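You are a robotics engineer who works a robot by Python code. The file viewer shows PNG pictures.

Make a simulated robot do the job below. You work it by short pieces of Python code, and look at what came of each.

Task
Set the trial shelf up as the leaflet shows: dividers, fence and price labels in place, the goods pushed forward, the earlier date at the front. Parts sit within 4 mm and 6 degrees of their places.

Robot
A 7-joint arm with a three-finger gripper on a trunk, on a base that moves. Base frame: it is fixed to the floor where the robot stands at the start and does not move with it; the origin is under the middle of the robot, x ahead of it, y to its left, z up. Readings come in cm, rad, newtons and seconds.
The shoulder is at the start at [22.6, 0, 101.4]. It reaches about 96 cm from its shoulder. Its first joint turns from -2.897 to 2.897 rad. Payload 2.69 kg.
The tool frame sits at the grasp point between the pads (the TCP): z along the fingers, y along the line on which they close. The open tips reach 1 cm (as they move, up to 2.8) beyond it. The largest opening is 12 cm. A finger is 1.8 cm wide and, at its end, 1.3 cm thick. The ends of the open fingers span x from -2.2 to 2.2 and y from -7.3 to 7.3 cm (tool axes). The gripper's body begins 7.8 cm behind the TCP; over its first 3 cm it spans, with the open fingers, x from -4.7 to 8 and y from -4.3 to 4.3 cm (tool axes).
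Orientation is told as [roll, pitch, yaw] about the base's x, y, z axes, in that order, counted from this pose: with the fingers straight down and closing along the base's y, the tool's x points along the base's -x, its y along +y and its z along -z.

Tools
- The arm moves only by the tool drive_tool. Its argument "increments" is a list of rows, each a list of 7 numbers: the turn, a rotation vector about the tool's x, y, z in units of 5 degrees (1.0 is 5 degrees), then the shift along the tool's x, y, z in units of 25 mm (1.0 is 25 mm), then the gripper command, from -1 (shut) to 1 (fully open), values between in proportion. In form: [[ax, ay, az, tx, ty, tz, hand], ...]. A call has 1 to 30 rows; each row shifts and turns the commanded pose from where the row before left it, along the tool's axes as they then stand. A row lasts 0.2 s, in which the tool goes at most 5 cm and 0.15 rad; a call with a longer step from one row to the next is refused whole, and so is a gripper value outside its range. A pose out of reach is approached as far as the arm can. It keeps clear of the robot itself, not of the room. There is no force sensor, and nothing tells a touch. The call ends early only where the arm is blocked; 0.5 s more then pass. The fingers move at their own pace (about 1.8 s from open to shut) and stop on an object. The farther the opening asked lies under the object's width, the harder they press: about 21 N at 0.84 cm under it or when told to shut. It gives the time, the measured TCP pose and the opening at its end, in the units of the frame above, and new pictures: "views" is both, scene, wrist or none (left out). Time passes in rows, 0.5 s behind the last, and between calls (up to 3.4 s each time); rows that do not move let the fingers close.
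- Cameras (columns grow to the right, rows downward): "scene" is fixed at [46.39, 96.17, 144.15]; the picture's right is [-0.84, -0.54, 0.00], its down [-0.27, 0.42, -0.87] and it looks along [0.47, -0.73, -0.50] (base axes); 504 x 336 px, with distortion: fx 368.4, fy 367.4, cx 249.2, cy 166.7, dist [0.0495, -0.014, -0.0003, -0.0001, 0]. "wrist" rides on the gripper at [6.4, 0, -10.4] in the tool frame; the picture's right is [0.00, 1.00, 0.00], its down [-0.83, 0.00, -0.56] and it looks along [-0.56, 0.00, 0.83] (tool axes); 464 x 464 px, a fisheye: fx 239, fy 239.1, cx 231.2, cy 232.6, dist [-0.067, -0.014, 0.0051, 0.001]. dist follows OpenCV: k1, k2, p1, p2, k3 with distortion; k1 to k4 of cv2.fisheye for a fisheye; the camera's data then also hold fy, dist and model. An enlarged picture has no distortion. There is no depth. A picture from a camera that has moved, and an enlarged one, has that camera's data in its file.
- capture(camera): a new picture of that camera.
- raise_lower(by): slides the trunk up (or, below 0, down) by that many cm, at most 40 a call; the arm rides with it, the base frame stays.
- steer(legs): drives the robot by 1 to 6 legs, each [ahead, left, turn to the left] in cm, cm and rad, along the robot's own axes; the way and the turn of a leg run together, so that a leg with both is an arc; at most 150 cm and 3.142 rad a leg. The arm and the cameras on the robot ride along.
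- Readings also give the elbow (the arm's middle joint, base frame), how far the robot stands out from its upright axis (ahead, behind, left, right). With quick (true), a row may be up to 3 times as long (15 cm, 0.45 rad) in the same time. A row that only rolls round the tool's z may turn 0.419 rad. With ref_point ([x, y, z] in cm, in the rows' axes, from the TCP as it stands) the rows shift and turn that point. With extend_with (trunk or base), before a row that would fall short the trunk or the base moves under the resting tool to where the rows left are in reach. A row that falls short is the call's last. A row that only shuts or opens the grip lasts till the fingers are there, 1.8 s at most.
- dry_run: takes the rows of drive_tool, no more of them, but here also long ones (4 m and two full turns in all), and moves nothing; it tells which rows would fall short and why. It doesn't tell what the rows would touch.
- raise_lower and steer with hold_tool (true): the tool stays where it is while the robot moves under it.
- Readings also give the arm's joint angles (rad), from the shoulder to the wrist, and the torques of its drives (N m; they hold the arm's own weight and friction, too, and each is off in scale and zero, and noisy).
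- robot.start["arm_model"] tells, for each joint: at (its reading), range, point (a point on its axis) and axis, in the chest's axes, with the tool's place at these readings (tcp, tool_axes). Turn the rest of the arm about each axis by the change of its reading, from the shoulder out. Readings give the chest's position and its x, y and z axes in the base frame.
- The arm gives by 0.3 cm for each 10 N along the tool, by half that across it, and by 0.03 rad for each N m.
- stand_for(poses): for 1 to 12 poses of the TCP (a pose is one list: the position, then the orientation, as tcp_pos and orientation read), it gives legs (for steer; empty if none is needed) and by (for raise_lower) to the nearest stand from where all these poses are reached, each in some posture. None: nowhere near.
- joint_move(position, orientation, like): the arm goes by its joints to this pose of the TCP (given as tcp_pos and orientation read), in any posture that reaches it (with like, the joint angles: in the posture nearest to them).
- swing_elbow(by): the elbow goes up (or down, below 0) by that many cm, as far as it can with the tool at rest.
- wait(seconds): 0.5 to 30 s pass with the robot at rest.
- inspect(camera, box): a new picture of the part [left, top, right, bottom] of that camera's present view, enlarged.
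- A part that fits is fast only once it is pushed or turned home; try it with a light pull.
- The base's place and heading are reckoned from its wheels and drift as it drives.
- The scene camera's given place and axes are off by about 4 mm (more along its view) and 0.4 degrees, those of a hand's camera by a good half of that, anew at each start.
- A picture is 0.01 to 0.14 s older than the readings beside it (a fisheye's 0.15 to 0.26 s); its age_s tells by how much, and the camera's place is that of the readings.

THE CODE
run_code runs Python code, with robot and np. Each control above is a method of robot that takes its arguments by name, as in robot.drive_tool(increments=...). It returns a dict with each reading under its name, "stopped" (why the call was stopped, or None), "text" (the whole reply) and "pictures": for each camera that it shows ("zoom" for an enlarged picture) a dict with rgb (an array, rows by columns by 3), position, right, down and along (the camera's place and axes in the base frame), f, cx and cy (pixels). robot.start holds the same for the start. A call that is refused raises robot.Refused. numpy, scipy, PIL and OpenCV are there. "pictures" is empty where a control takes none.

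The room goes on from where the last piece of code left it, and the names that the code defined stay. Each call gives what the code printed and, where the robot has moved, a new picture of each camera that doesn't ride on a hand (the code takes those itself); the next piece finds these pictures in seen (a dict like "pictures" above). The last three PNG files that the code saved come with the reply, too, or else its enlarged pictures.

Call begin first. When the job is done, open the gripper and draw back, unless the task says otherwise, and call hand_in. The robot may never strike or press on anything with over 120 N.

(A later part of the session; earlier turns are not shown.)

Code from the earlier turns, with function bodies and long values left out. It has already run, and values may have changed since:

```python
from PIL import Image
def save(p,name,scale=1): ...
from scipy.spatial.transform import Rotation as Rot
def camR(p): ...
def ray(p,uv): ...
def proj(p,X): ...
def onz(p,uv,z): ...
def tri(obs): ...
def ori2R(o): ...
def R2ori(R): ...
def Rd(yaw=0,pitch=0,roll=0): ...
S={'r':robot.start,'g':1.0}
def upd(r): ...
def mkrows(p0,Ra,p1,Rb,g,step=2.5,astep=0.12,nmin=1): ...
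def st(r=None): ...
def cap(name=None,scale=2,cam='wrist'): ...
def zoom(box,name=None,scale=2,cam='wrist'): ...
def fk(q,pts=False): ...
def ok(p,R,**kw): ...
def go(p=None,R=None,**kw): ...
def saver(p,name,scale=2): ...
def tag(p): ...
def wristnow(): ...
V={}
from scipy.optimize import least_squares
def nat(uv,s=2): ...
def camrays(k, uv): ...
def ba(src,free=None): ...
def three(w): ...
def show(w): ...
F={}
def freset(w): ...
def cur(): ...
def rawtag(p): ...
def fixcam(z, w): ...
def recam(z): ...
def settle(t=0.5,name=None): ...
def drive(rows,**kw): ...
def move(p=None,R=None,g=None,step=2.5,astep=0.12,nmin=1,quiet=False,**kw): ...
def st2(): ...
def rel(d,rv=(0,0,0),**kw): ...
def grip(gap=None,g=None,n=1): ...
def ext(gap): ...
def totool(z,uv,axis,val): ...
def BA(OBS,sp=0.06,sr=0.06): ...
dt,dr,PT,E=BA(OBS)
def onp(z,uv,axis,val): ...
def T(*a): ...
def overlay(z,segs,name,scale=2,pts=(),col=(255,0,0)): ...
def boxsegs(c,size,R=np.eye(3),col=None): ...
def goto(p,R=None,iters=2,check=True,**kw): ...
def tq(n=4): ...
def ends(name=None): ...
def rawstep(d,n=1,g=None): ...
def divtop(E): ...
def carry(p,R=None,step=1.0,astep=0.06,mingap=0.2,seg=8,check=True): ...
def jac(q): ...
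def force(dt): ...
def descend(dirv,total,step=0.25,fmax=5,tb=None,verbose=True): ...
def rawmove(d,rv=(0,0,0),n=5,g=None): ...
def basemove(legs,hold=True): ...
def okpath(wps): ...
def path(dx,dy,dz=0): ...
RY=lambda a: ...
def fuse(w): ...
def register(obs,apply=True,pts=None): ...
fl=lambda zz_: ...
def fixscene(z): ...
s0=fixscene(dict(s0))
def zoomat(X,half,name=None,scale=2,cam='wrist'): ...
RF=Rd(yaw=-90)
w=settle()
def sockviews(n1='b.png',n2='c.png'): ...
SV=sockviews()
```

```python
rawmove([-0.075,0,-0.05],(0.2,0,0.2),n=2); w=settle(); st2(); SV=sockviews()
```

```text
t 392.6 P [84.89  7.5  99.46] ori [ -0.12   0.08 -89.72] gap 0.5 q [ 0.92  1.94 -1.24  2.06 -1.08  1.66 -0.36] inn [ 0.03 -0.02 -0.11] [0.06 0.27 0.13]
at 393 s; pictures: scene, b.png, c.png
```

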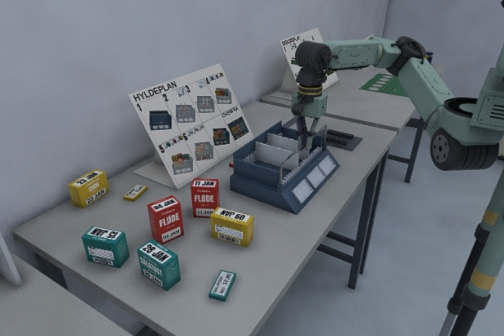

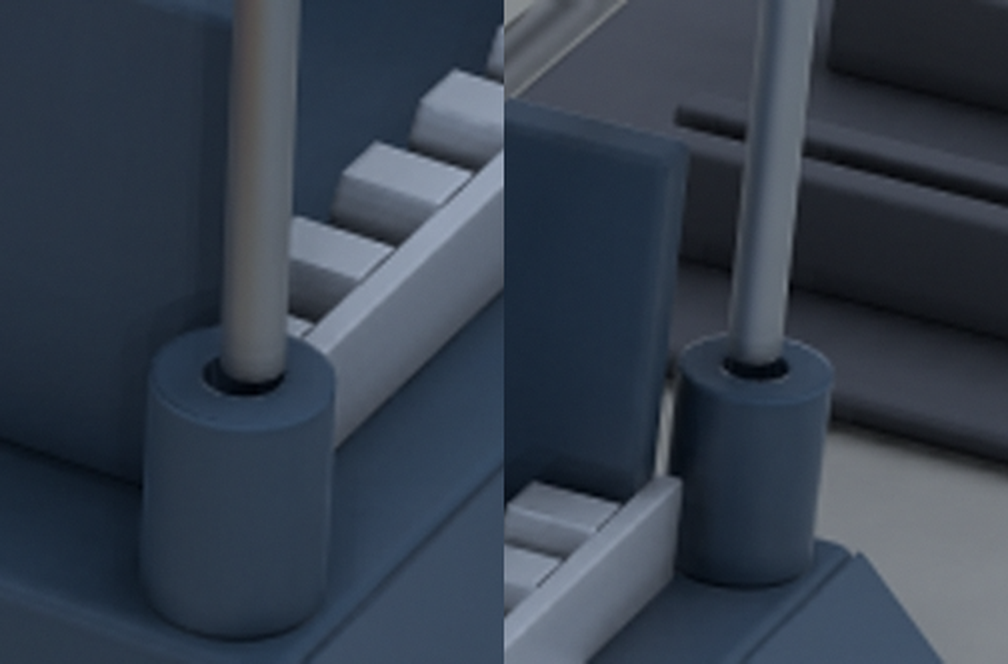

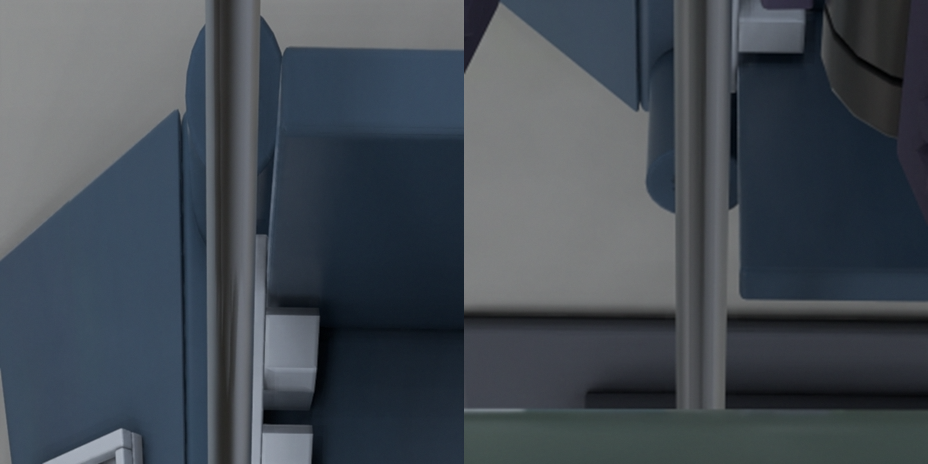

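```python
rawmove([0.035,0,0],(0,0,-0.13),n=1); 
d,f=descend([0,0,-1],0.45,0.15,3)
w=settle(); st2(); SV=sockviews()
```

```text
0.15 cmd [84.93  7.5  99.31] tcp [84.5   7.47 99.23] F [ 0.46  0.37 -0.01 -0.15  0.17 -0.  ] gap 0.5
0.3 cmd [84.93  7.5  99.16] tcp [84.46  7.43 98.95] F [ 0.18 -0.54  0.49  0.06  0.08 -0.02] gap 0.5
0.45 cmd [84.93  7.5  99.01] tcp [84.41  7.49 98.87] F [ 0.2   0.14  0.15 -0.02  0.06 -0.  ] gap 0.5
innovation [-0.05 -0.03 -0.04] [ 0.31 -0.19  0.24]
t 397.5 P [84.88  7.47 98.97] ori [  0.06   0.39 -89.61] gap 0.5 q [ 0.93  1.94 -1.25  2.07 -1.09  1.65 -0.36] inn [-0.05 -0.03 -0.04] [ 0.31 -0.19  0.24]
at 398 s; pictures: scene, b.png, c.png
```

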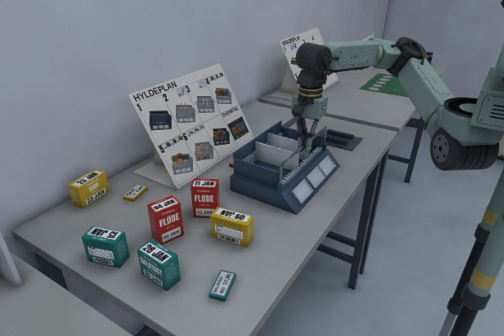

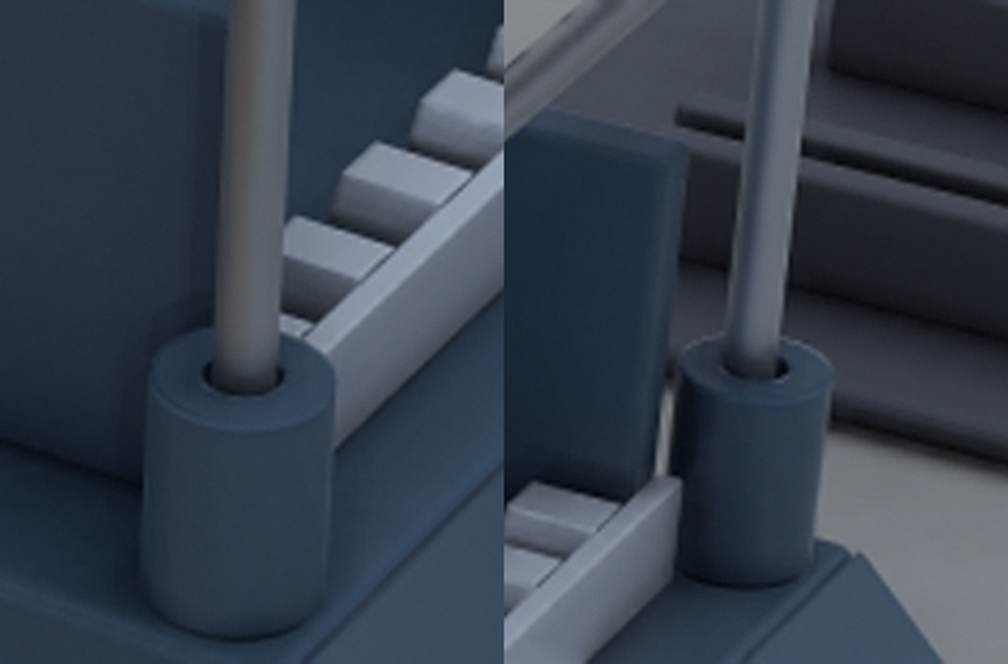

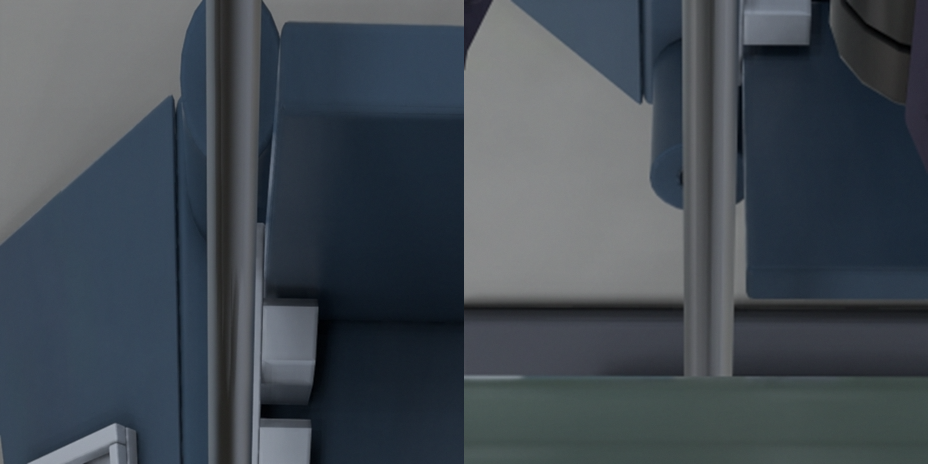

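```python
d,f=descend([0,0,-1],2.4,0.25,6)
zoomat([85,7.5,93],36,'a.png',cam='scene');
```

```text
0.25 cmd [84.88  7.47 98.72] tcp [84.51  7.47 98.65] F [ 0.51  0.43  0.32 -0.15  0.13 -0.  ] gap 0.5
0.5 cmd [84.88  7.47 98.47] tcp [84.55  7.41 98.54] F [ 0.41  0.06  0.55 -0.01  0.13  0.  ] gap 0.5
0.75 cmd [84.88  7.47 98.22] tcp [84.56  7.54 98.17] F [-0.05  0.04 -0.59 -0.01 -0.02  0.  ] gap 0.5
1.0 cmd [84.88  7.47 97.97] tcp [84.44  7.35 97.93] F [ 0.8  -0.6   0.47 -0.11  0.13 -0.04] gap 0.5
1.25 cmd [84.88  7.47 97.72] tcp [84.53  7.48 97.68] F [-0.12  0.03 -0.83  0.04 -0.08 -0.03] gap 0.5
1.5 cmd [84.88  7.47 97.47] tcp [84.51  7.36 97.37] F [-0.73  0.52 -0.11 -0.04 -0.08 -0.01] gap 0.5
1.75 cmd [84.88  7.47 97.22] tcp [84.54  7.54 97.2 ] F [ 0.11 -0.58  0.2   0.18  0.09  0.01] gap 0.5
2.0 cmd [84.88  7.47 96.97] tcp [84.57  7.51 97.04] F [ 1.15  0.57  0.92 -0.2   0.26 -0.01] gap 0.5
2.25 cmd [84.88  7.47 96.72] tcp [84.56  7.51 97.04] F [ 0.24 -0.06  5.24 -0.01  0.02  0.01] gap 0.5
2.4 cmd [84.88  7.47 96.57] tcp [84.56  7.52 97.04] F [-0.04 -0.48  9.18  0.01  0.01  0.04] gap 0.5
at 408 s; pictures: scene, a.png
```

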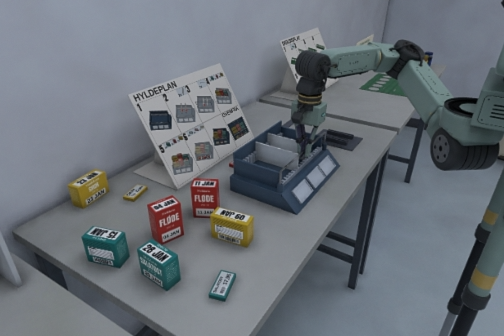

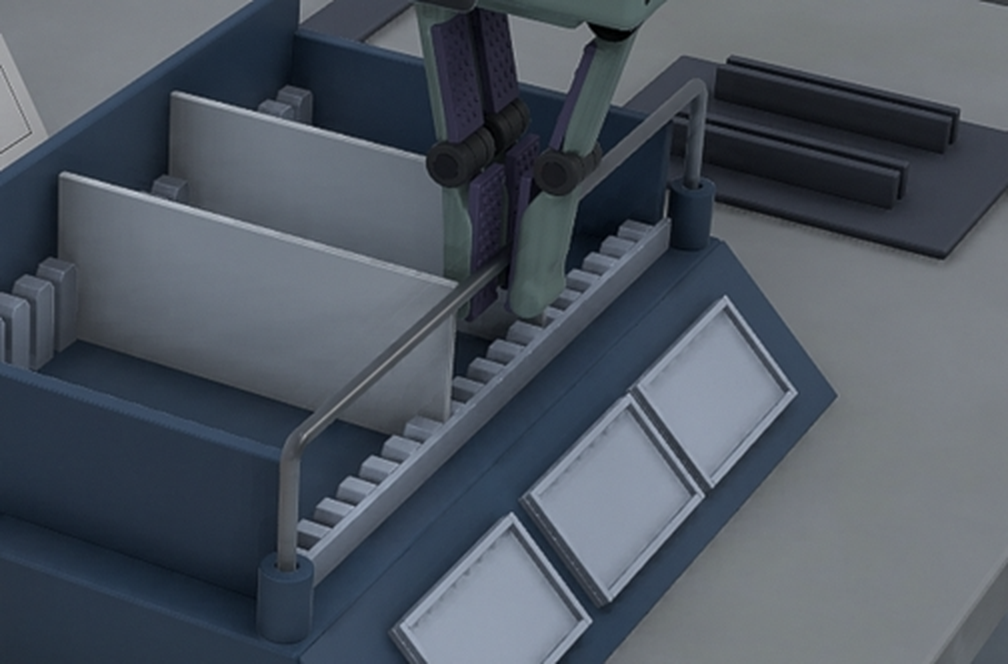

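```python
rawstep([0,0,0.42],2); w=grip(2.2); w=rel([0,0,6],step=1.2); w=go([85,10,110],RF)
G1=zoomat([100,50,88],70,'a.png',cam='scene')
for n,u,z in [('Y09',(232,215),91),('R11',(206,184),94),('R04',(164,204),94),('G28',(157,253),92),('G15',(102,233),92),('Y23',(86,178),91),('lY',(135,190),86),('lG',(222,283),86)]:
    print(n,onz(s0,u,z))
print('leaflet',onz(s0,(178,189),85),onz(s0,(134,172),85),onz(s0,(13,233),85),onz(s0,(255,335),85))
print('top',onp(s0,(258,188),1,onz(s0,(178,189),85)[1]))
```

```text
t 412.1 P [ 84.91   7.5  102.94] ori [  0.11   0.38 -89.64] gap 2.21 q [ 0.92  1.98 -1.18  2.01 -1.03  1.71 -0.38] inn [-0.01 -0.07 -0.09] [ 0.02  0.01 -0.03]
t 413.6 P [ 85.06  10.03 110.1 ] ori [ -0.23   0.07 -90.12] gap 2.21 q [ 0.82  2.07 -1.1   1.83 -0.94  1.83 -0.36] inn [0.09 0.05 0.14] [ 0.09  0.3  -0.16]
Y09 [88.65 39.07 91.  ]
R11 [99.55 35.18 94.  ]
R04 [102.32  47.46  94.  ]
G28 [93.38 58.85 92.  ]
G15 [108.11  60.79  92.  ]
Y23 [132.76  47.2   91.  ]
lY [123.16  39.27  86.  ]
lG [80.9  53.72 86.  ]
leaflet [114.2   31.07  85.  ] [132.81  31.24  85.  ] [134.67  67.73  85.  ] [69.15 59.49 85.  ]
top [128.93  31.07 111.55]
at 414 s; pictures: scene, a.png
```

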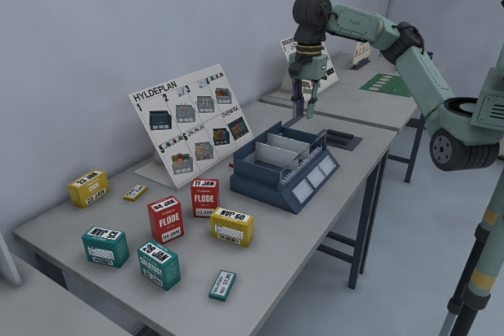

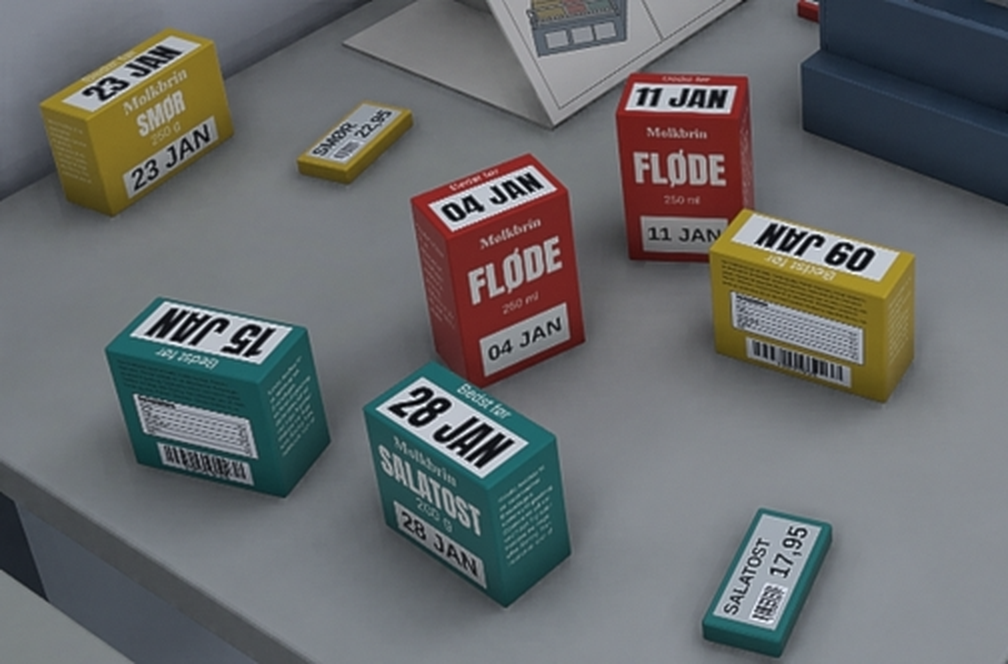

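```python
go([90,14,110],Rd(yaw=-20),g=1)
basemove([[9,28,0]]); st2(); print(S['r']['stands out'],S['r']['elbow'])
w=go([88,10,108],Rd(yaw=-10)); w=rel([0,0,-0.5]); save(w,'a.png',2)
V['Q1']=zoomat([83,16,90],55,'b.png'); V['Q2']=zoomat([83,-1,90],55,'c.png')
```

```text
t 416.8 P [ 89.86  14.09 109.89] ori [ -0.32  -0.09 -19.96] gap 11.99 q [ 0.57  1.93 -1.1   1.66 -1.14  1.98 -1.54] inn [-0.15  0.09 -0.12] [-0.34  0.03  0.04]
[34.0, 27.43, -0.01] None [89.97, 14.23, 109.89]
innovation [ 0.44  0.18 -0.04] [-0.03 -0.   -0.03]
t 424.2 P [ 90.44  14.29 109.93] ori [ -0.34  -0.14 -19.95] gap 11.99 q [ 1.4   1.87 -0.93  1.94 -1.02  2.01 -2.04] inn [-0.14 -0.02 -0.09] [ 0.01  0.04 -0.04]
[61.3, 30.6, 30.6, 40.0] [64.75, -5.31, 116.53]
innovation [-0.18 -0.19  0.2 ] [ 0.07  0.19 -0.32]
t 425.9 P [ 87.82   9.81 108.2 ] ori [  0.03   0.2  -10.32] gap 11.99 q [ 1.59  1.9  -0.98  1.98 -1.    1.93 -2.38] inn [-0.18 -0.19  0.2 ] [ 0.07  0.19 -0.32]
t 427.0 P [ 87.81   9.85 107.6 ] ori [  0.03   0.21 -10.3 ] gap 11.99 q [ 1.62  1.92 -1.    1.99 -0.99  1.9  -2.4 ] inn [-0.03  0.07 -0.18] [0.   0.02 0.03]
at 427 s; pictures: scene, a.png, b.png, c.png
```

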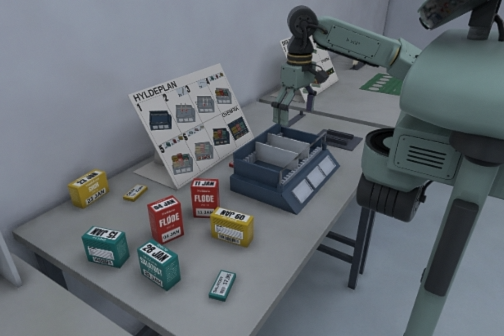

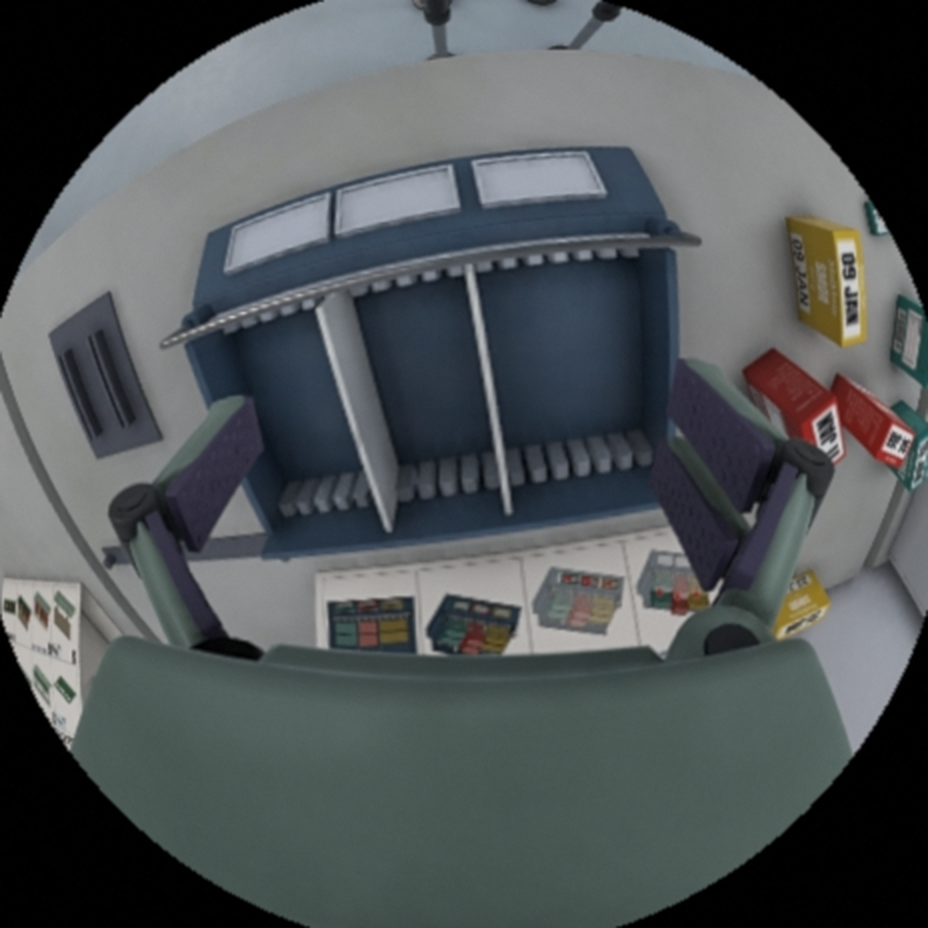

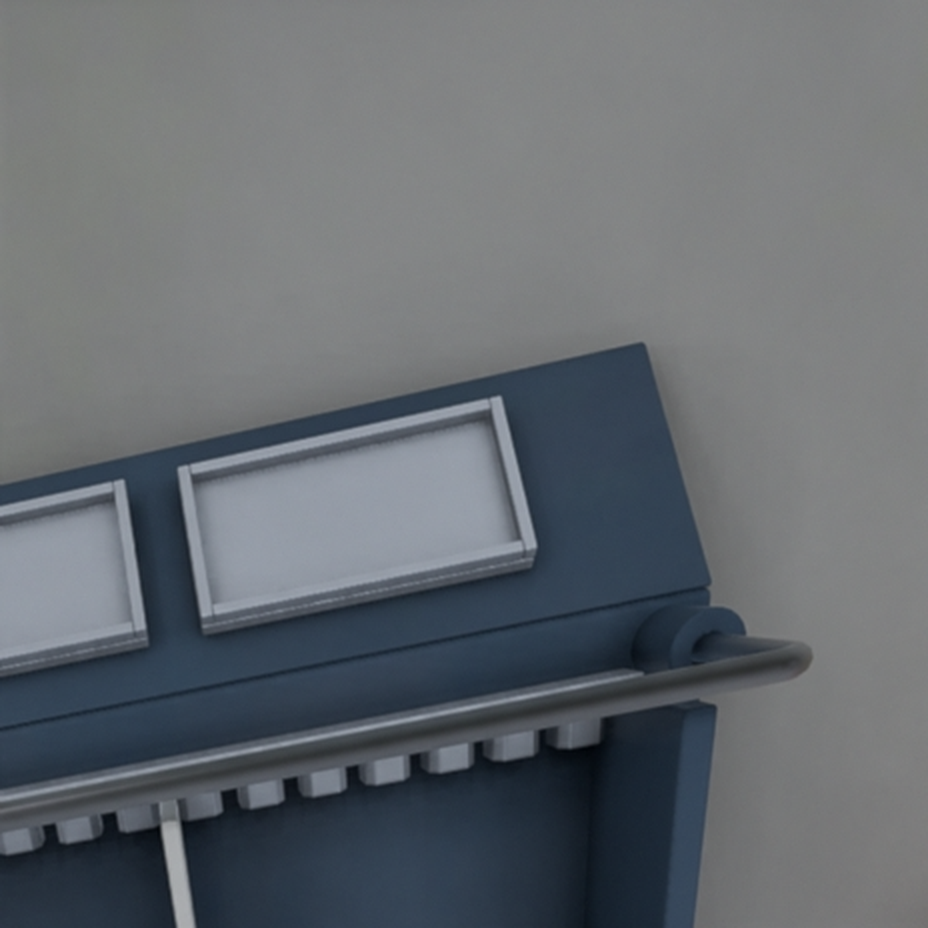

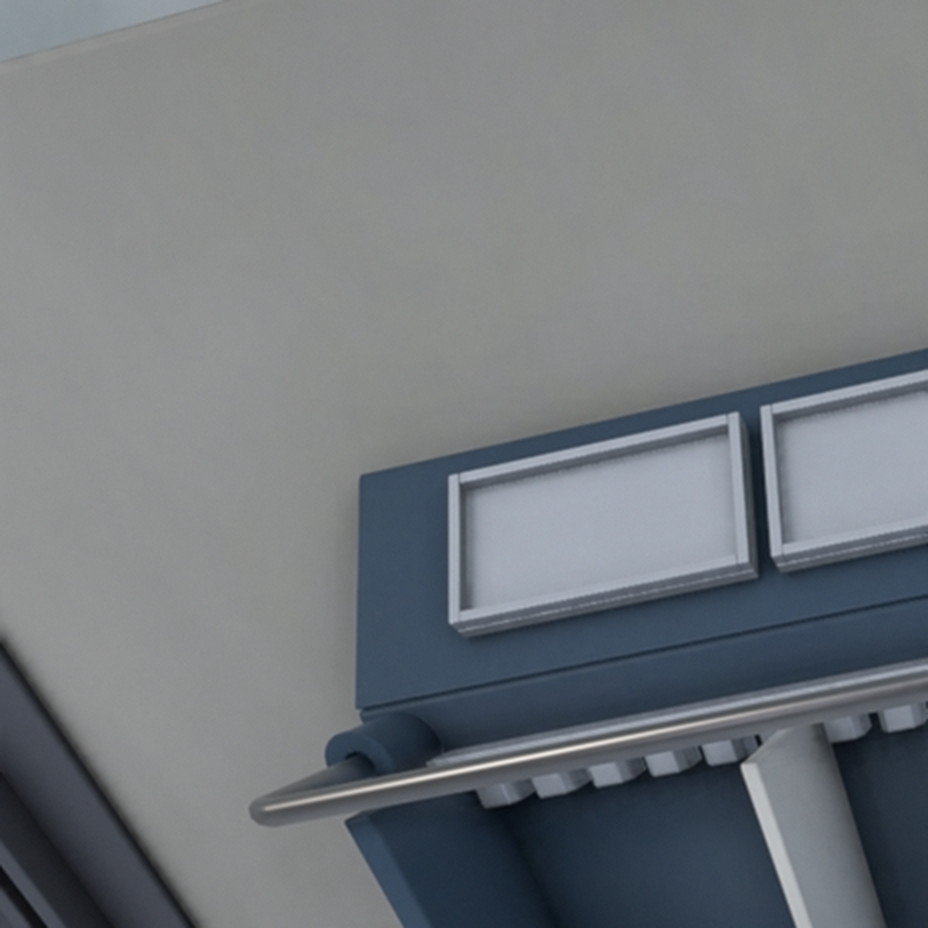

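```python
register([(V['Q1'],dict(FL=(644,342),TL=(711,583),Ybr=(178,467),Ybl=(500,396),Ytl=(537,548),Ytr=(201,618),Rbl=(124,480),Rtl=(147,630),WLo=(716,706))),
(V['Q2'],dict(FR=(360,476),TR=(357,709),Gbr=(449,476),Gbl=(738,412),Gtr=(449,624),Gtl=(749,561),Rbr=(761,406),Rtr=(772,557),WRo=(346,822)))])
w=go([97,45,110],Rd(yaw=0)); w=rel([0,0,-0.5]); save(w,'a.png',2); V['R']=w
V['R1']=zoomat([94,38,91],62,'b.png'); V['R2']=zoomat([100,55,91],65,'c.png')
```

```text
reg [-0.11 -0.2  -0.11] [ 0.02 -0.01 -0.  ] rms 0.8285983481014951
innovation [-0.15  0.08  0.19] [-0.09 -0.    0.45]
t 431.0 P [ 96.85  45.08 110.19] ori [-0.09 -0.    0.45] gap 11.99 q [ 0.58  2.08 -1.19  1.69 -1.    1.84 -1.87] inn [-0.15  0.08  0.19] [-0.09 -0.    0.45]
t 432.0 P [ 96.84  45.1  109.64] ori [-0.05  0.02  0.45] gap 11.99 q [ 0.58  2.07 -1.2   1.7  -1.01  1.83 -1.86] inn [-0.03  0.04 -0.08] [0.07 0.03 0.  ]
at 432 s; pictures: scene, a.png, b.png, c.png
```

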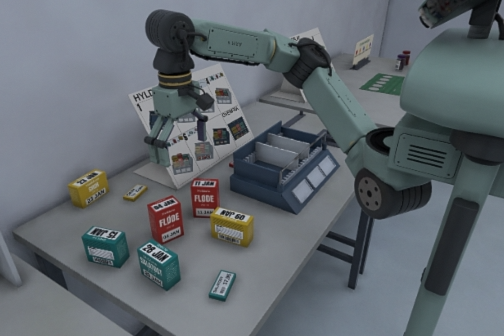

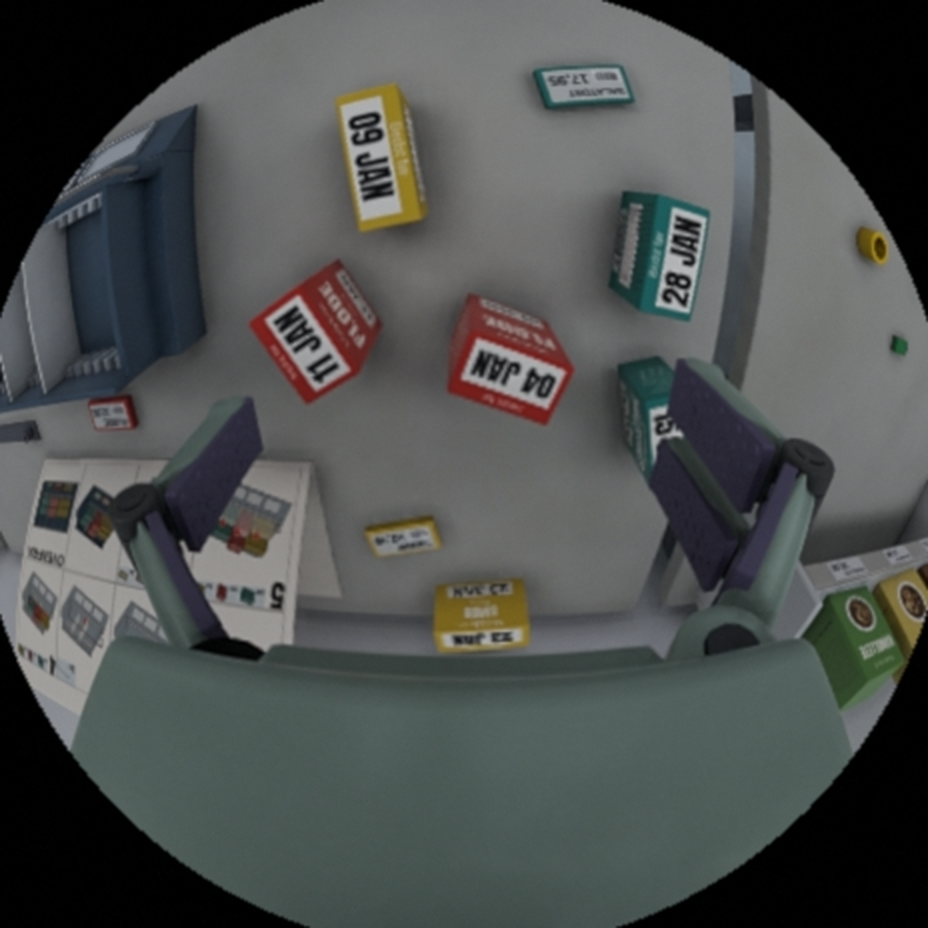

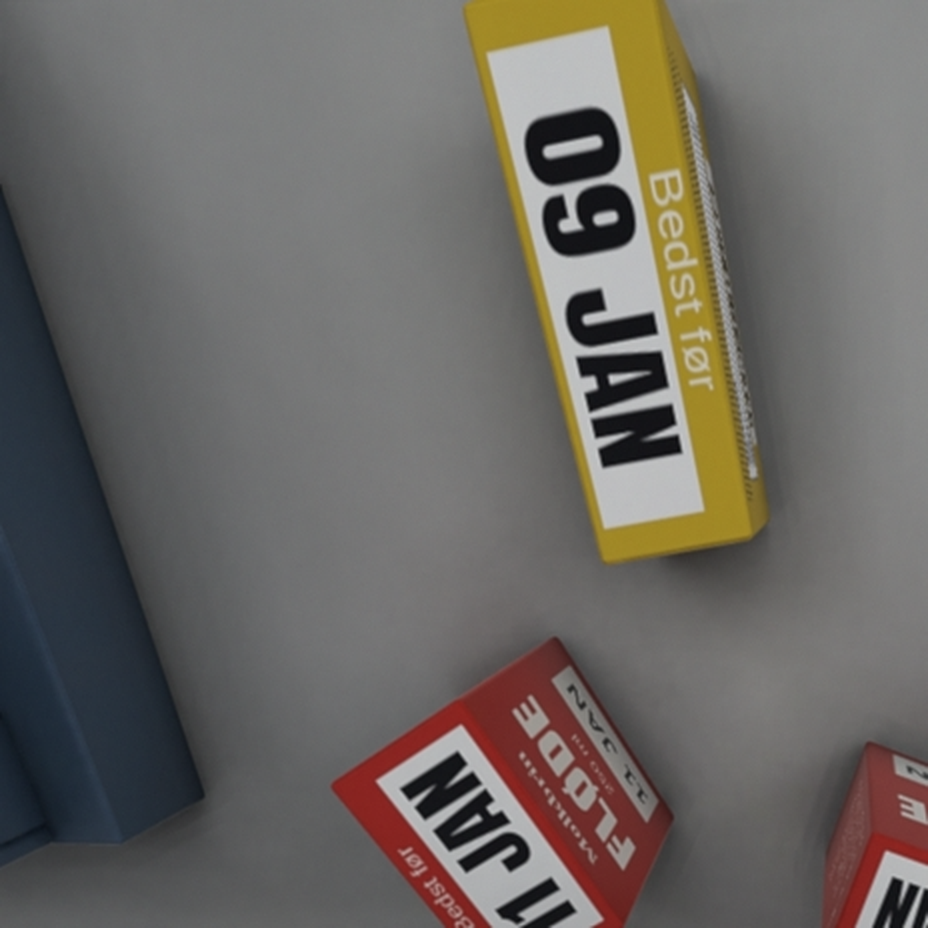

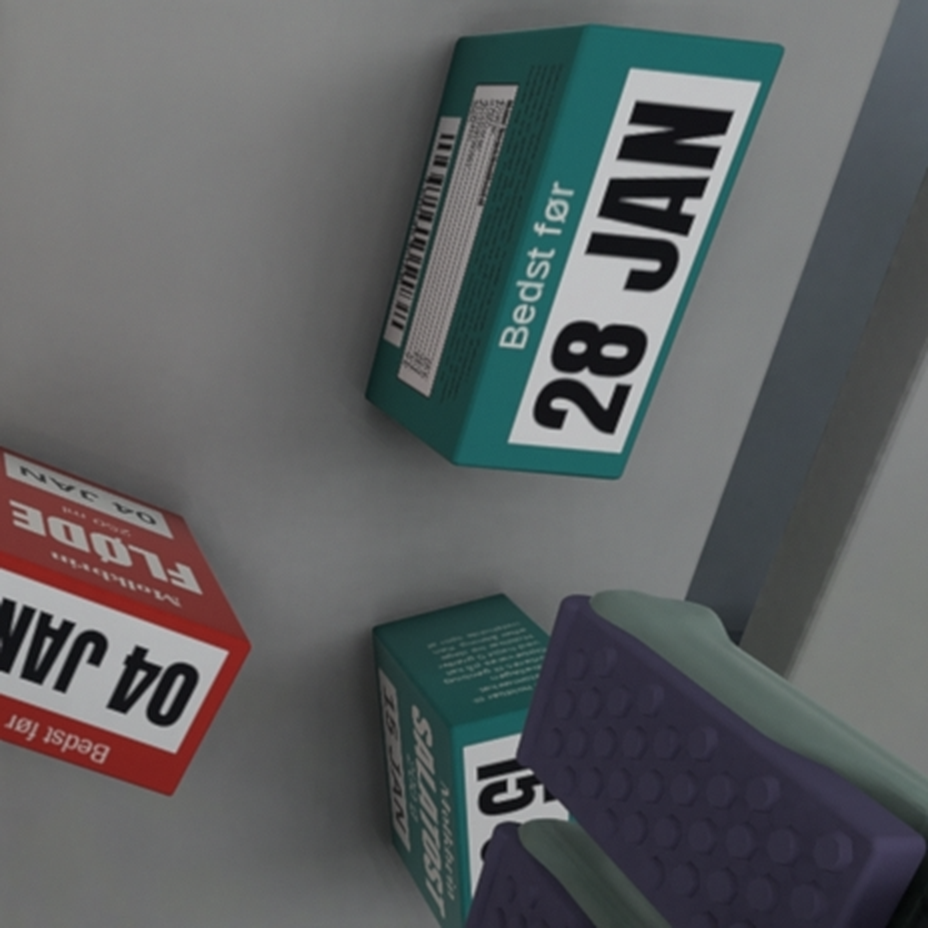

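```python
ZT=84.95
def corner(pose,dim,n,z0=None):
    w_,d_,h_=dim; c,s_=np.cos(np.radians(pose[2])),np.sin(np.radians(pose[2]))
    x=-d_/2 if n[0]=='F' else d_/2; y=w_/2 if n[1]=='L' else -w_/2
    return np.array([pose[0]+c*x-s_*y,pose[1]+s_*x+c*y,(ZT if z0 is None else z0)+(h_ if n[2]=='t' else 0)])
BO={
'Y23':[(G1,dict(BLt=(40,103),BRt=(170,30),FRt=(213,41),FLt=(83,122),FLb=(111,215),FRb=(234,133),BLb=(67,198))),(V['R'],dict(FRb=(437,582),FLb=(523,578),FLt=(529,620),FRt=(434,624)))],
'R11':[(G1,dict(BLt=(631,74),BRt=(747,76),FRt=(742,115),FLt=(615,112),FLb=(629,260))),(V['R'],dict(BRt=(250,321),BLt=(308,402),FLt=(355,367))),(V['R1'],dict(BRt=(331,785),FRt=(463,699),FRb=(555,637),FLb=(675,818)))],
'R04':[(G1,dict(BLt=(411,199),BRt=(530,153),FRt=(563,187),FLt=(444,236),FLb=(481,388),FRb=(585,342))),(V['R'],dict(FRt=(474,335),FLt=(574,371),BLt=(547,423),BRt=(449,389),FRb=(472,295))),(V['R2'],dict(FLt=(250,642),BLt=(171,796)))],
'Y09':[(G1,dict(BRt=(709,249),BLt=(886,298),FLt=(915,253),FRt=(746,208),BRb=(717,355),BLb=(887,403),FLb=(913,355))),(V['R'],dict(FLt=(336,99),BLt=(385,86))),(V['R1'],dict(FRt=(605,563),BRt=(751,538),FLt=(465,7),BRb=(768,521)))],
'G15':[(G1,dict(BRt=(106,345),BLt=(262,385),FLt=(310,329),FRt=(160,297),BRb=(138,461),BLb=(286,498),FLb=(331,442))),(V['R2'],dict(FLb=(373,632),BLb=(501,594),FLt=(453,728)))],
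'G28':[(G1,dict(FLt=(362,407),FRt=(484,498),BRt=(555,434),BLt=(434,361),FRb=(505,606),BRb=(571,553),FLb=(388,519))),(V['R2'],dict(BRt=(588,24),FRt=(785,45),FLt=(621,478),BLt=(456,464),BLb=(366,399),BRb=(459,38)))]}
keys=list(BO); init=dict(Y23=(132.8,47,0),R11=(99.5,35,-55),R04=(102,47,-20),Y09=(88.6,39,95),G15=(108,61,100),G28=(93,59,-110))
def f(x):
    dims=dict(zip('YRG',x[:9].reshape(3,3))); P=dict(zip(keys,x[9:27].reshape(6,3))); so=x[27:33]; out=[]
    Rs=Rot.from_rotvec(so[3:]).as_matrix()
    for k in keys:
        for z,o in BO[k]:
            for n,uv in o.items():
                d=ray(z,nat(uv)); p=z['position']
                if z is G1: d=Rs@d; p=p+so[:3]
                out+=list(np.cross(d,corner(P[k],dims[k[0]],n)-p)/0.06)
    return np.r_[out,so[:3]/0.4,so[3:]/0.005]
x0=np.r_[9.7,4,6.5,6.6,4.4,9,8.2,4.1,7,np.concatenate([init[k] for k in keys]),np.zeros(6)]
s=least_squares(f,x0,loss='soft_l1'); DIM=dict(zip('YRG',s.x[:9].reshape(3,3))); BP=dict(zip(keys,s.x[9:27].reshape(6,3)))
print(DIM); print(BP); print(s.x[27:30],np.degrees(s.x[30:]),np.sqrt(np.mean(s.fun**2))*0.06)
def bsegs(pose,dim,z0=None,col=None):
    return boxsegs([pose[0],pose[1],(ZT if z0 is None else z0)+dim[2]/2],[dim[1],dim[0],dim[2]],Rot.from_euler('z',pose[2],degrees=True).as_matrix(),col)
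overlay(V['R'],sum([bsegs(BP[k],DIM[k[0]]) for k in keys],[]),'a.png',col=(0,0,255));
```

```text
{'Y': array([9.51, 3.65, 6.5 ]), 'R': array([6.39, 3.9 , 9.65]), 'G': array([8.06, 3.84, 7.01])}
{'Y23': array([131.  ,  47.67,   5.51]), 'R11': array([ 99.32,  35.78, -59.96]), 'R04': array([101.57,  48.12, -19.72]), 'Y09': array([87.99, 40.01, 99.72]), 'G15': array([107.27,  60.91, 105.87]), 'G28': array([ 93.54,  58.66, -94.27])}
[ 0.73  0.11 -0.12] [-0.01  0.31 -0.34] 0.10021174472204093
at 432 s; pictures: a.png
```

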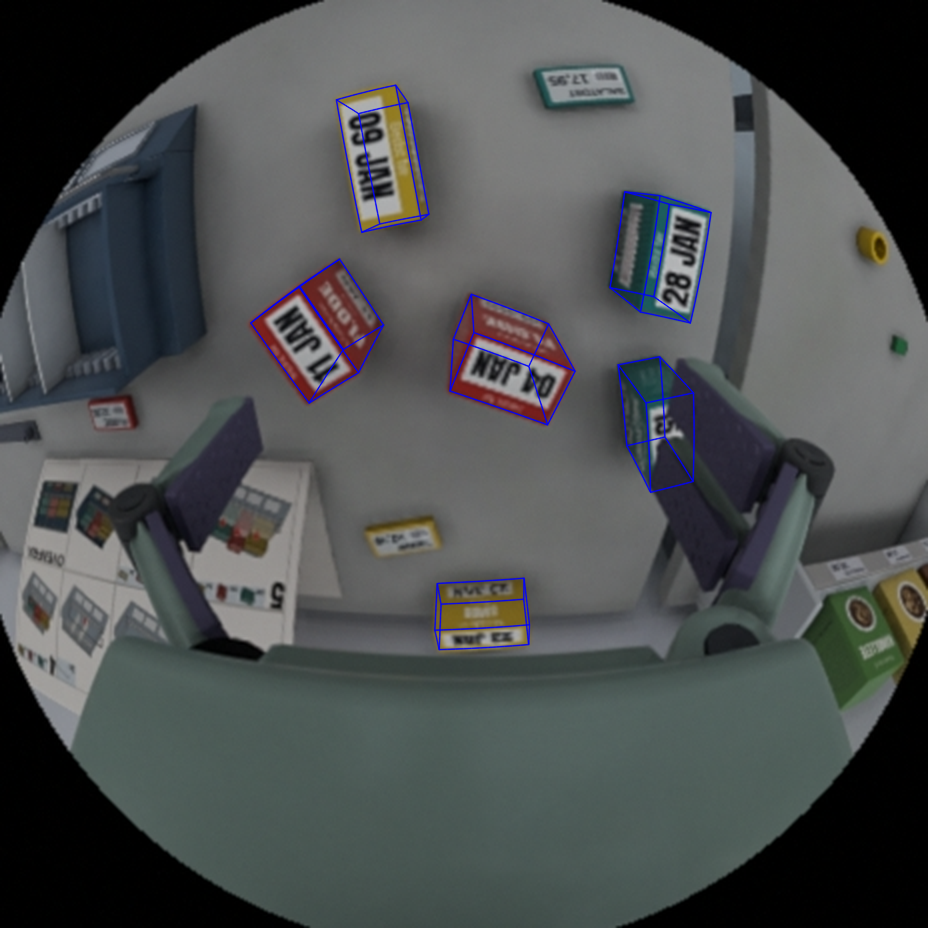

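```python
DIM={'Y':np.array([9.6,3.75,6.55]),'R':np.array([6.5,4.0,9.7]),'G':np.array([8.15,3.95,7.05])}
def hover(k,off,gap,dz=6.5,name='a.png'):
    p=BP[k]; R=Rd(yaw=p[2]+off); h=DIM[k[0]][2]
    go([p[0],p[1],max(F['p'][2],104)],R,g=gap/6-1,quiet=True)
    w=goto(np.array([p[0],p[1],ZT+h+dz]),R,iters=1)
    z=zoomat([p[0],p[1],ZT+h],85); overlay(z,bsegs(p,DIM[k[0]]),name,col=(0,0,255)); return z
zh=hover('G15',-90,7.5)
```

```text
t 437.7 P [107.31  60.92  98.51] ori [-0.    0.07 15.88] gap 7.52 q [ 0.04  1.88 -1.51  1.2  -1.3   1.74 -2.23] inn [0.08 0.02 0.03] [-0.05  0.14  0.01]
at 438 s; pictures: scene, a.png
```

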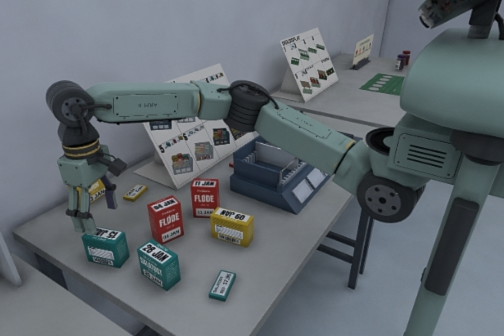

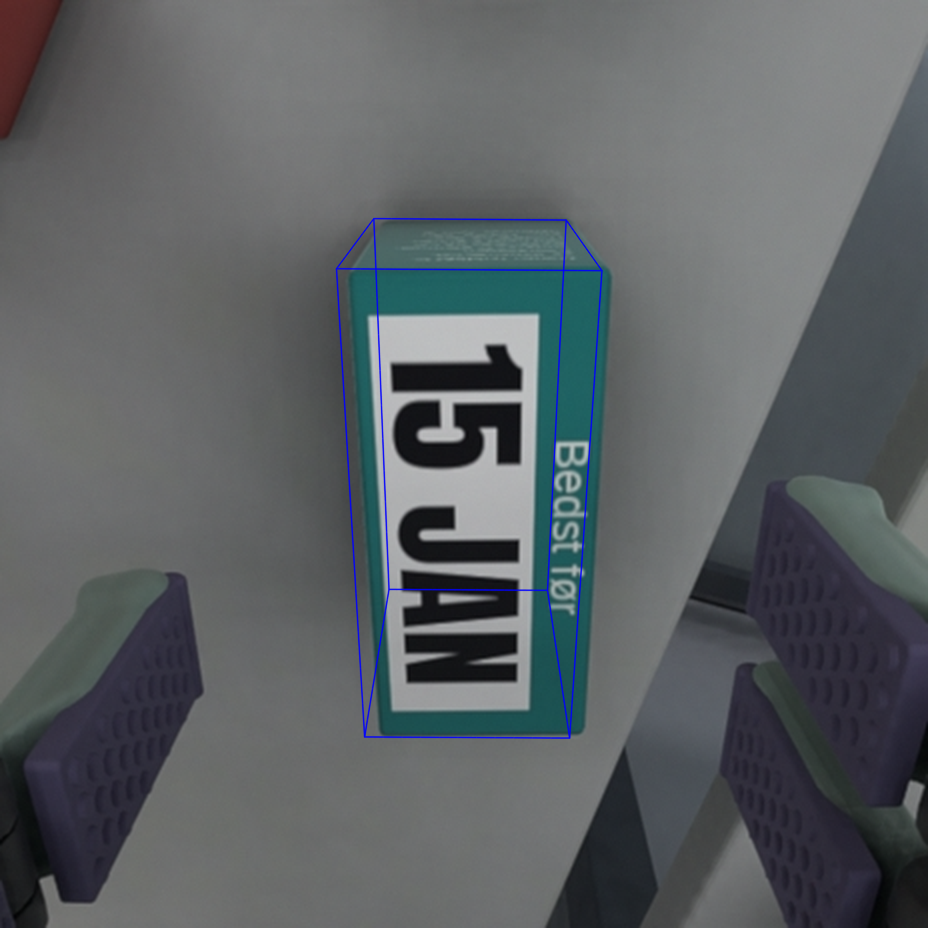

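```python
def refit(k,z,cs,z0=None):
    h=(ZT if z0 is None else z0)+DIM[k[0]][2]; P={n:onp(z,uv,2,h) for n,uv in cs.items()}
    c=np.mean(list(P.values()),0); wv=(P['FLt']+P['BLt']-P['FRt']-P['BRt'])/2; dv=(P['BLt']+P['BRt']-P['FLt']-P['FRt'])/2
    psi=np.degrees(np.arctan2(wv[1],wv[0]))-90; psi=(psi+180)%360-180
    print(k,'c',c,'psi',round(psi,2),'w,d',np.linalg.norm(wv).round(2),np.linalg.norm(dv).round(2))
    BP[k]=np.array([c[0],c[1],psi]); return BP[k]
def pick(k,off,width,depth=3.0,lift=None,R=None):
    p=BP[k]; R=Rd(yaw=p[2]+off) if R is None else R; top=ZT+DIM[k[0]][2]
    tgt=np.array([p[0],p[1],top-depth+ext(width)])
    goto(np.array([p[0],p[1],top+ext(width)+0.7]),R,iters=1,g=(width+1.6)/6-1)
    goto(tgt,R,iters=1,step=1.0)
    grip(width+0.35); w=grip(width-1.0); w=grip(width-1.0,n=2); print('gap',w['gap']); S['grz']=F['p'][2]-ZT
    carry(F['p']+[0,0,1.5],step=0.5,mingap=width-0.6); st2()
refit('G15',zh,dict(FLt=(349,268),BLt=(611,267),BRt=(584,734),FRt=(379,736)))
pick('G15',-90,3.9)
w=carry([F['p'][0],F['p'][1],104],mingap=3.3); st2()
zi=zoomat(F['p'],115,'a.png')
```

```text
G15 c [107.18  61.12  92.  ] psi 106.7 w,d 8.13 3.92
t 440.8 P [107.22  61.13  95.5 ] ori [-0.01 -0.13 16.73] gap 5.53 q [ 0.05  1.85 -1.53  1.25 -1.32  1.69 -2.22] inn [0.11 0.04 0.01] [ 0.08 -0.31  0.07]
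t 443.3 P [107.23  61.12  91.79] ori [-0.05  0.06 16.75] gap 5.53 q [ 0.06  1.8  -1.56  1.28 -1.35  1.65 -2.21] inn [ 0.14 -0.01 -0.03] [-0.16  0.11  0.12]
innovation [0.1  0.08 0.03] [-0.1   0.11 -0.45]
gap 3.99
t 448.5 P [107.28  61.15  93.33] ori [-0.1   0.2  16.28] gap 3.99 q [ 0.06  1.82 -1.55  1.27 -1.34  1.67 -2.2 ] inn [-0.09 -0.07  0.03] [ 0.01  0.03 -0.02]
t 452.6 P [107.26  61.19 103.95] ori [-0.12  0.18 16.32] gap 3.99 q [-0.01  1.95 -1.48  1.09 -1.27  1.83 -2.28] inn [-0.02  0.05 -0.07] [-0.02 -0.03  0.04]
at 453 s; pictures: scene, a.png
```

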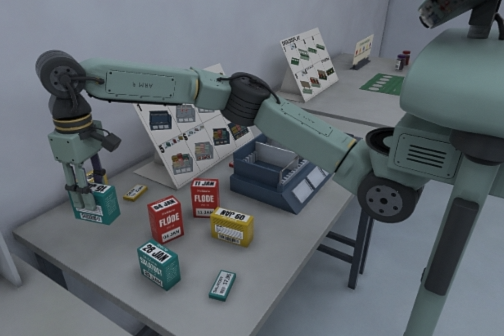

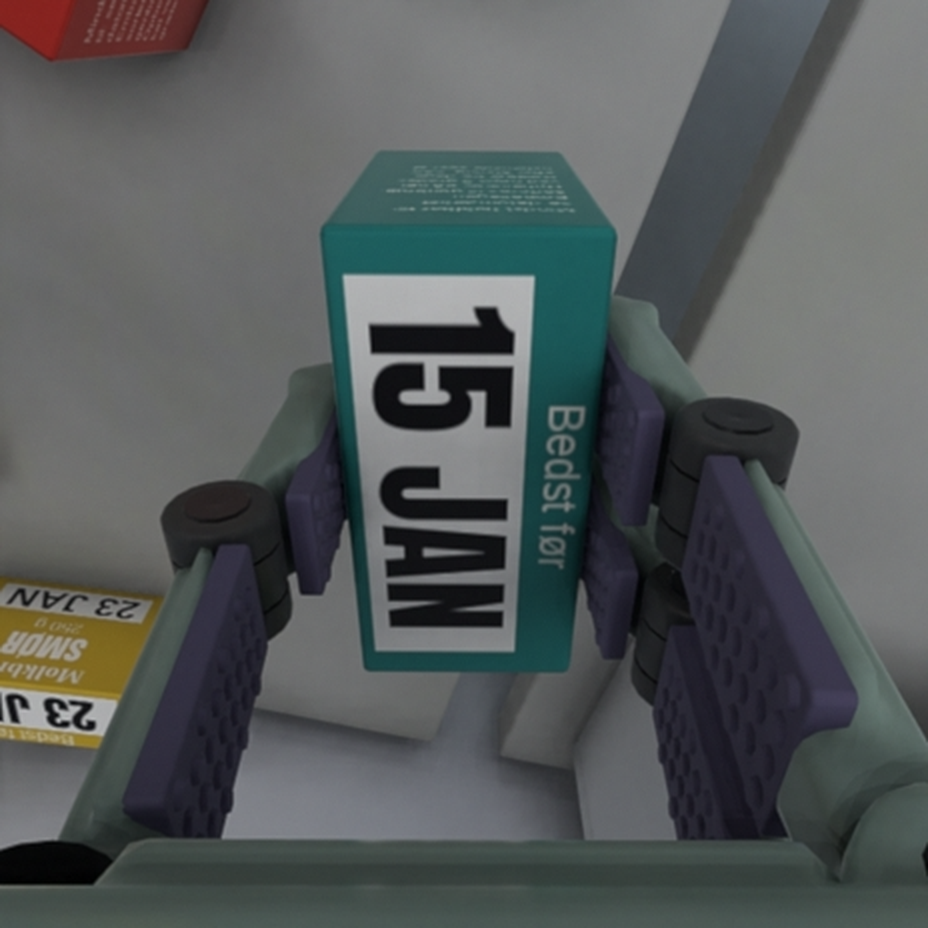

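```python
def inhand(z,cs,dim,off):
    # box pose in the tool frame; returns centre of the bottom face and rotation
    Rn=Rd(yaw=off).T; o=z['Rw'].T@(z['position']-z['P'])
    def f(x):
        R=Rot.from_rotvec(x[3:]).as_matrix()@Rn; out=[]
        for n,uv in cs.items():
            X=x[:3]+R@corner((0,0,0),np.array(dim)-0.06,n,0.03); out+=list(np.cross(z['Rw'].T@ray(z,nat(uv)),X-o)/0.04)
        return np.r_[out,x[3:]/0.01,(x[2]-S['grz'])/0.1]
    s=least_squares(f,[0,0,S['grz'],0,0,0]); print('in hand',s.x[:3],np.degrees(s.x[3:]),'rms',np.sqrt(np.mean(s.fun**2)).round(2))
    return s.x[:3],Rot.from_rotvec(s.x[3:]).as_matrix()@Rn
DIM['G']=np.array([8.2,4.0,7.1])
hb,hR=inhand(zi,dict(FLt=(320,229),BLt=(617,230),BRt=(569,671),FRt=(363,671),FLb=(380,152),BLb=(559,153)),DIM['G'],-90)
LANE={'Y':15.65,'R':6.71,'G':-1.53}; ZF=89.85; XF=86.45
def tcpfor(x,y,zb,R): return np.array([x,y,zb])-R@hb
carry([100,50,105.5],Rd(yaw=0),step=1.5,mingap=3.3)
carry([92,22,105.5],Rd(yaw=-60),step=1.5,astep=0.08,mingap=3.3)
carry(tcpfor(89.6,LANE['G'],98.5,RF),RF,step=1.5,mingap=3.3)
w=goto(tcpfor(89.6,LANE['G'],96.5,RF),RF,step=0.7); save(w,'a.png',2)
def shelfsegs():
    S_=[]
    for y in (10.42,2.98): S_+=boxsegs([92.85,y,92.85],[14.58,0.36,6.0],col=(255,255,0))
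    for y in (20.71,-5.88): S_.append([np.array([85.45,y,94.83]),np.array([100.28,y,94.83]),(255,255,0)])
    S_.append([np.array([XF,-5.8,91.0]),np.array([XF,20.7,91.0]),(255,255,0)])
    return S_
z=zoomat([89.6,0,95],120); overlay(z,shelfsegs(),'b.png')
z=zoomat([90,-1.5,96],26,cam='scene'); overlay(z,shelfsegs()+boxsegs(F['p']+F['R']@hb+[0,0,3.55],[4,8.2,7.1],col=(255,0,0)),'c.png');
```

```text
in hand [-0.01  0.03  6.94] [-0.05 -0.16  0.  ] rms 0.66
innovation [-0.01 -0.02  0.03] [-0.34 -0.05 -0.26]
t 471.8 P [ 89.56  -1.54 103.47] ori [  0.05  -0.34 -90.26] gap 3.99 q [ 1.7   1.88 -1.19  1.83 -1.17  1.84 -1.32] inn [-0.01 -0.02  0.03] [-0.34 -0.05 -0.26]
at 472 s; pictures: scene, a.png, b.png, c.png
```

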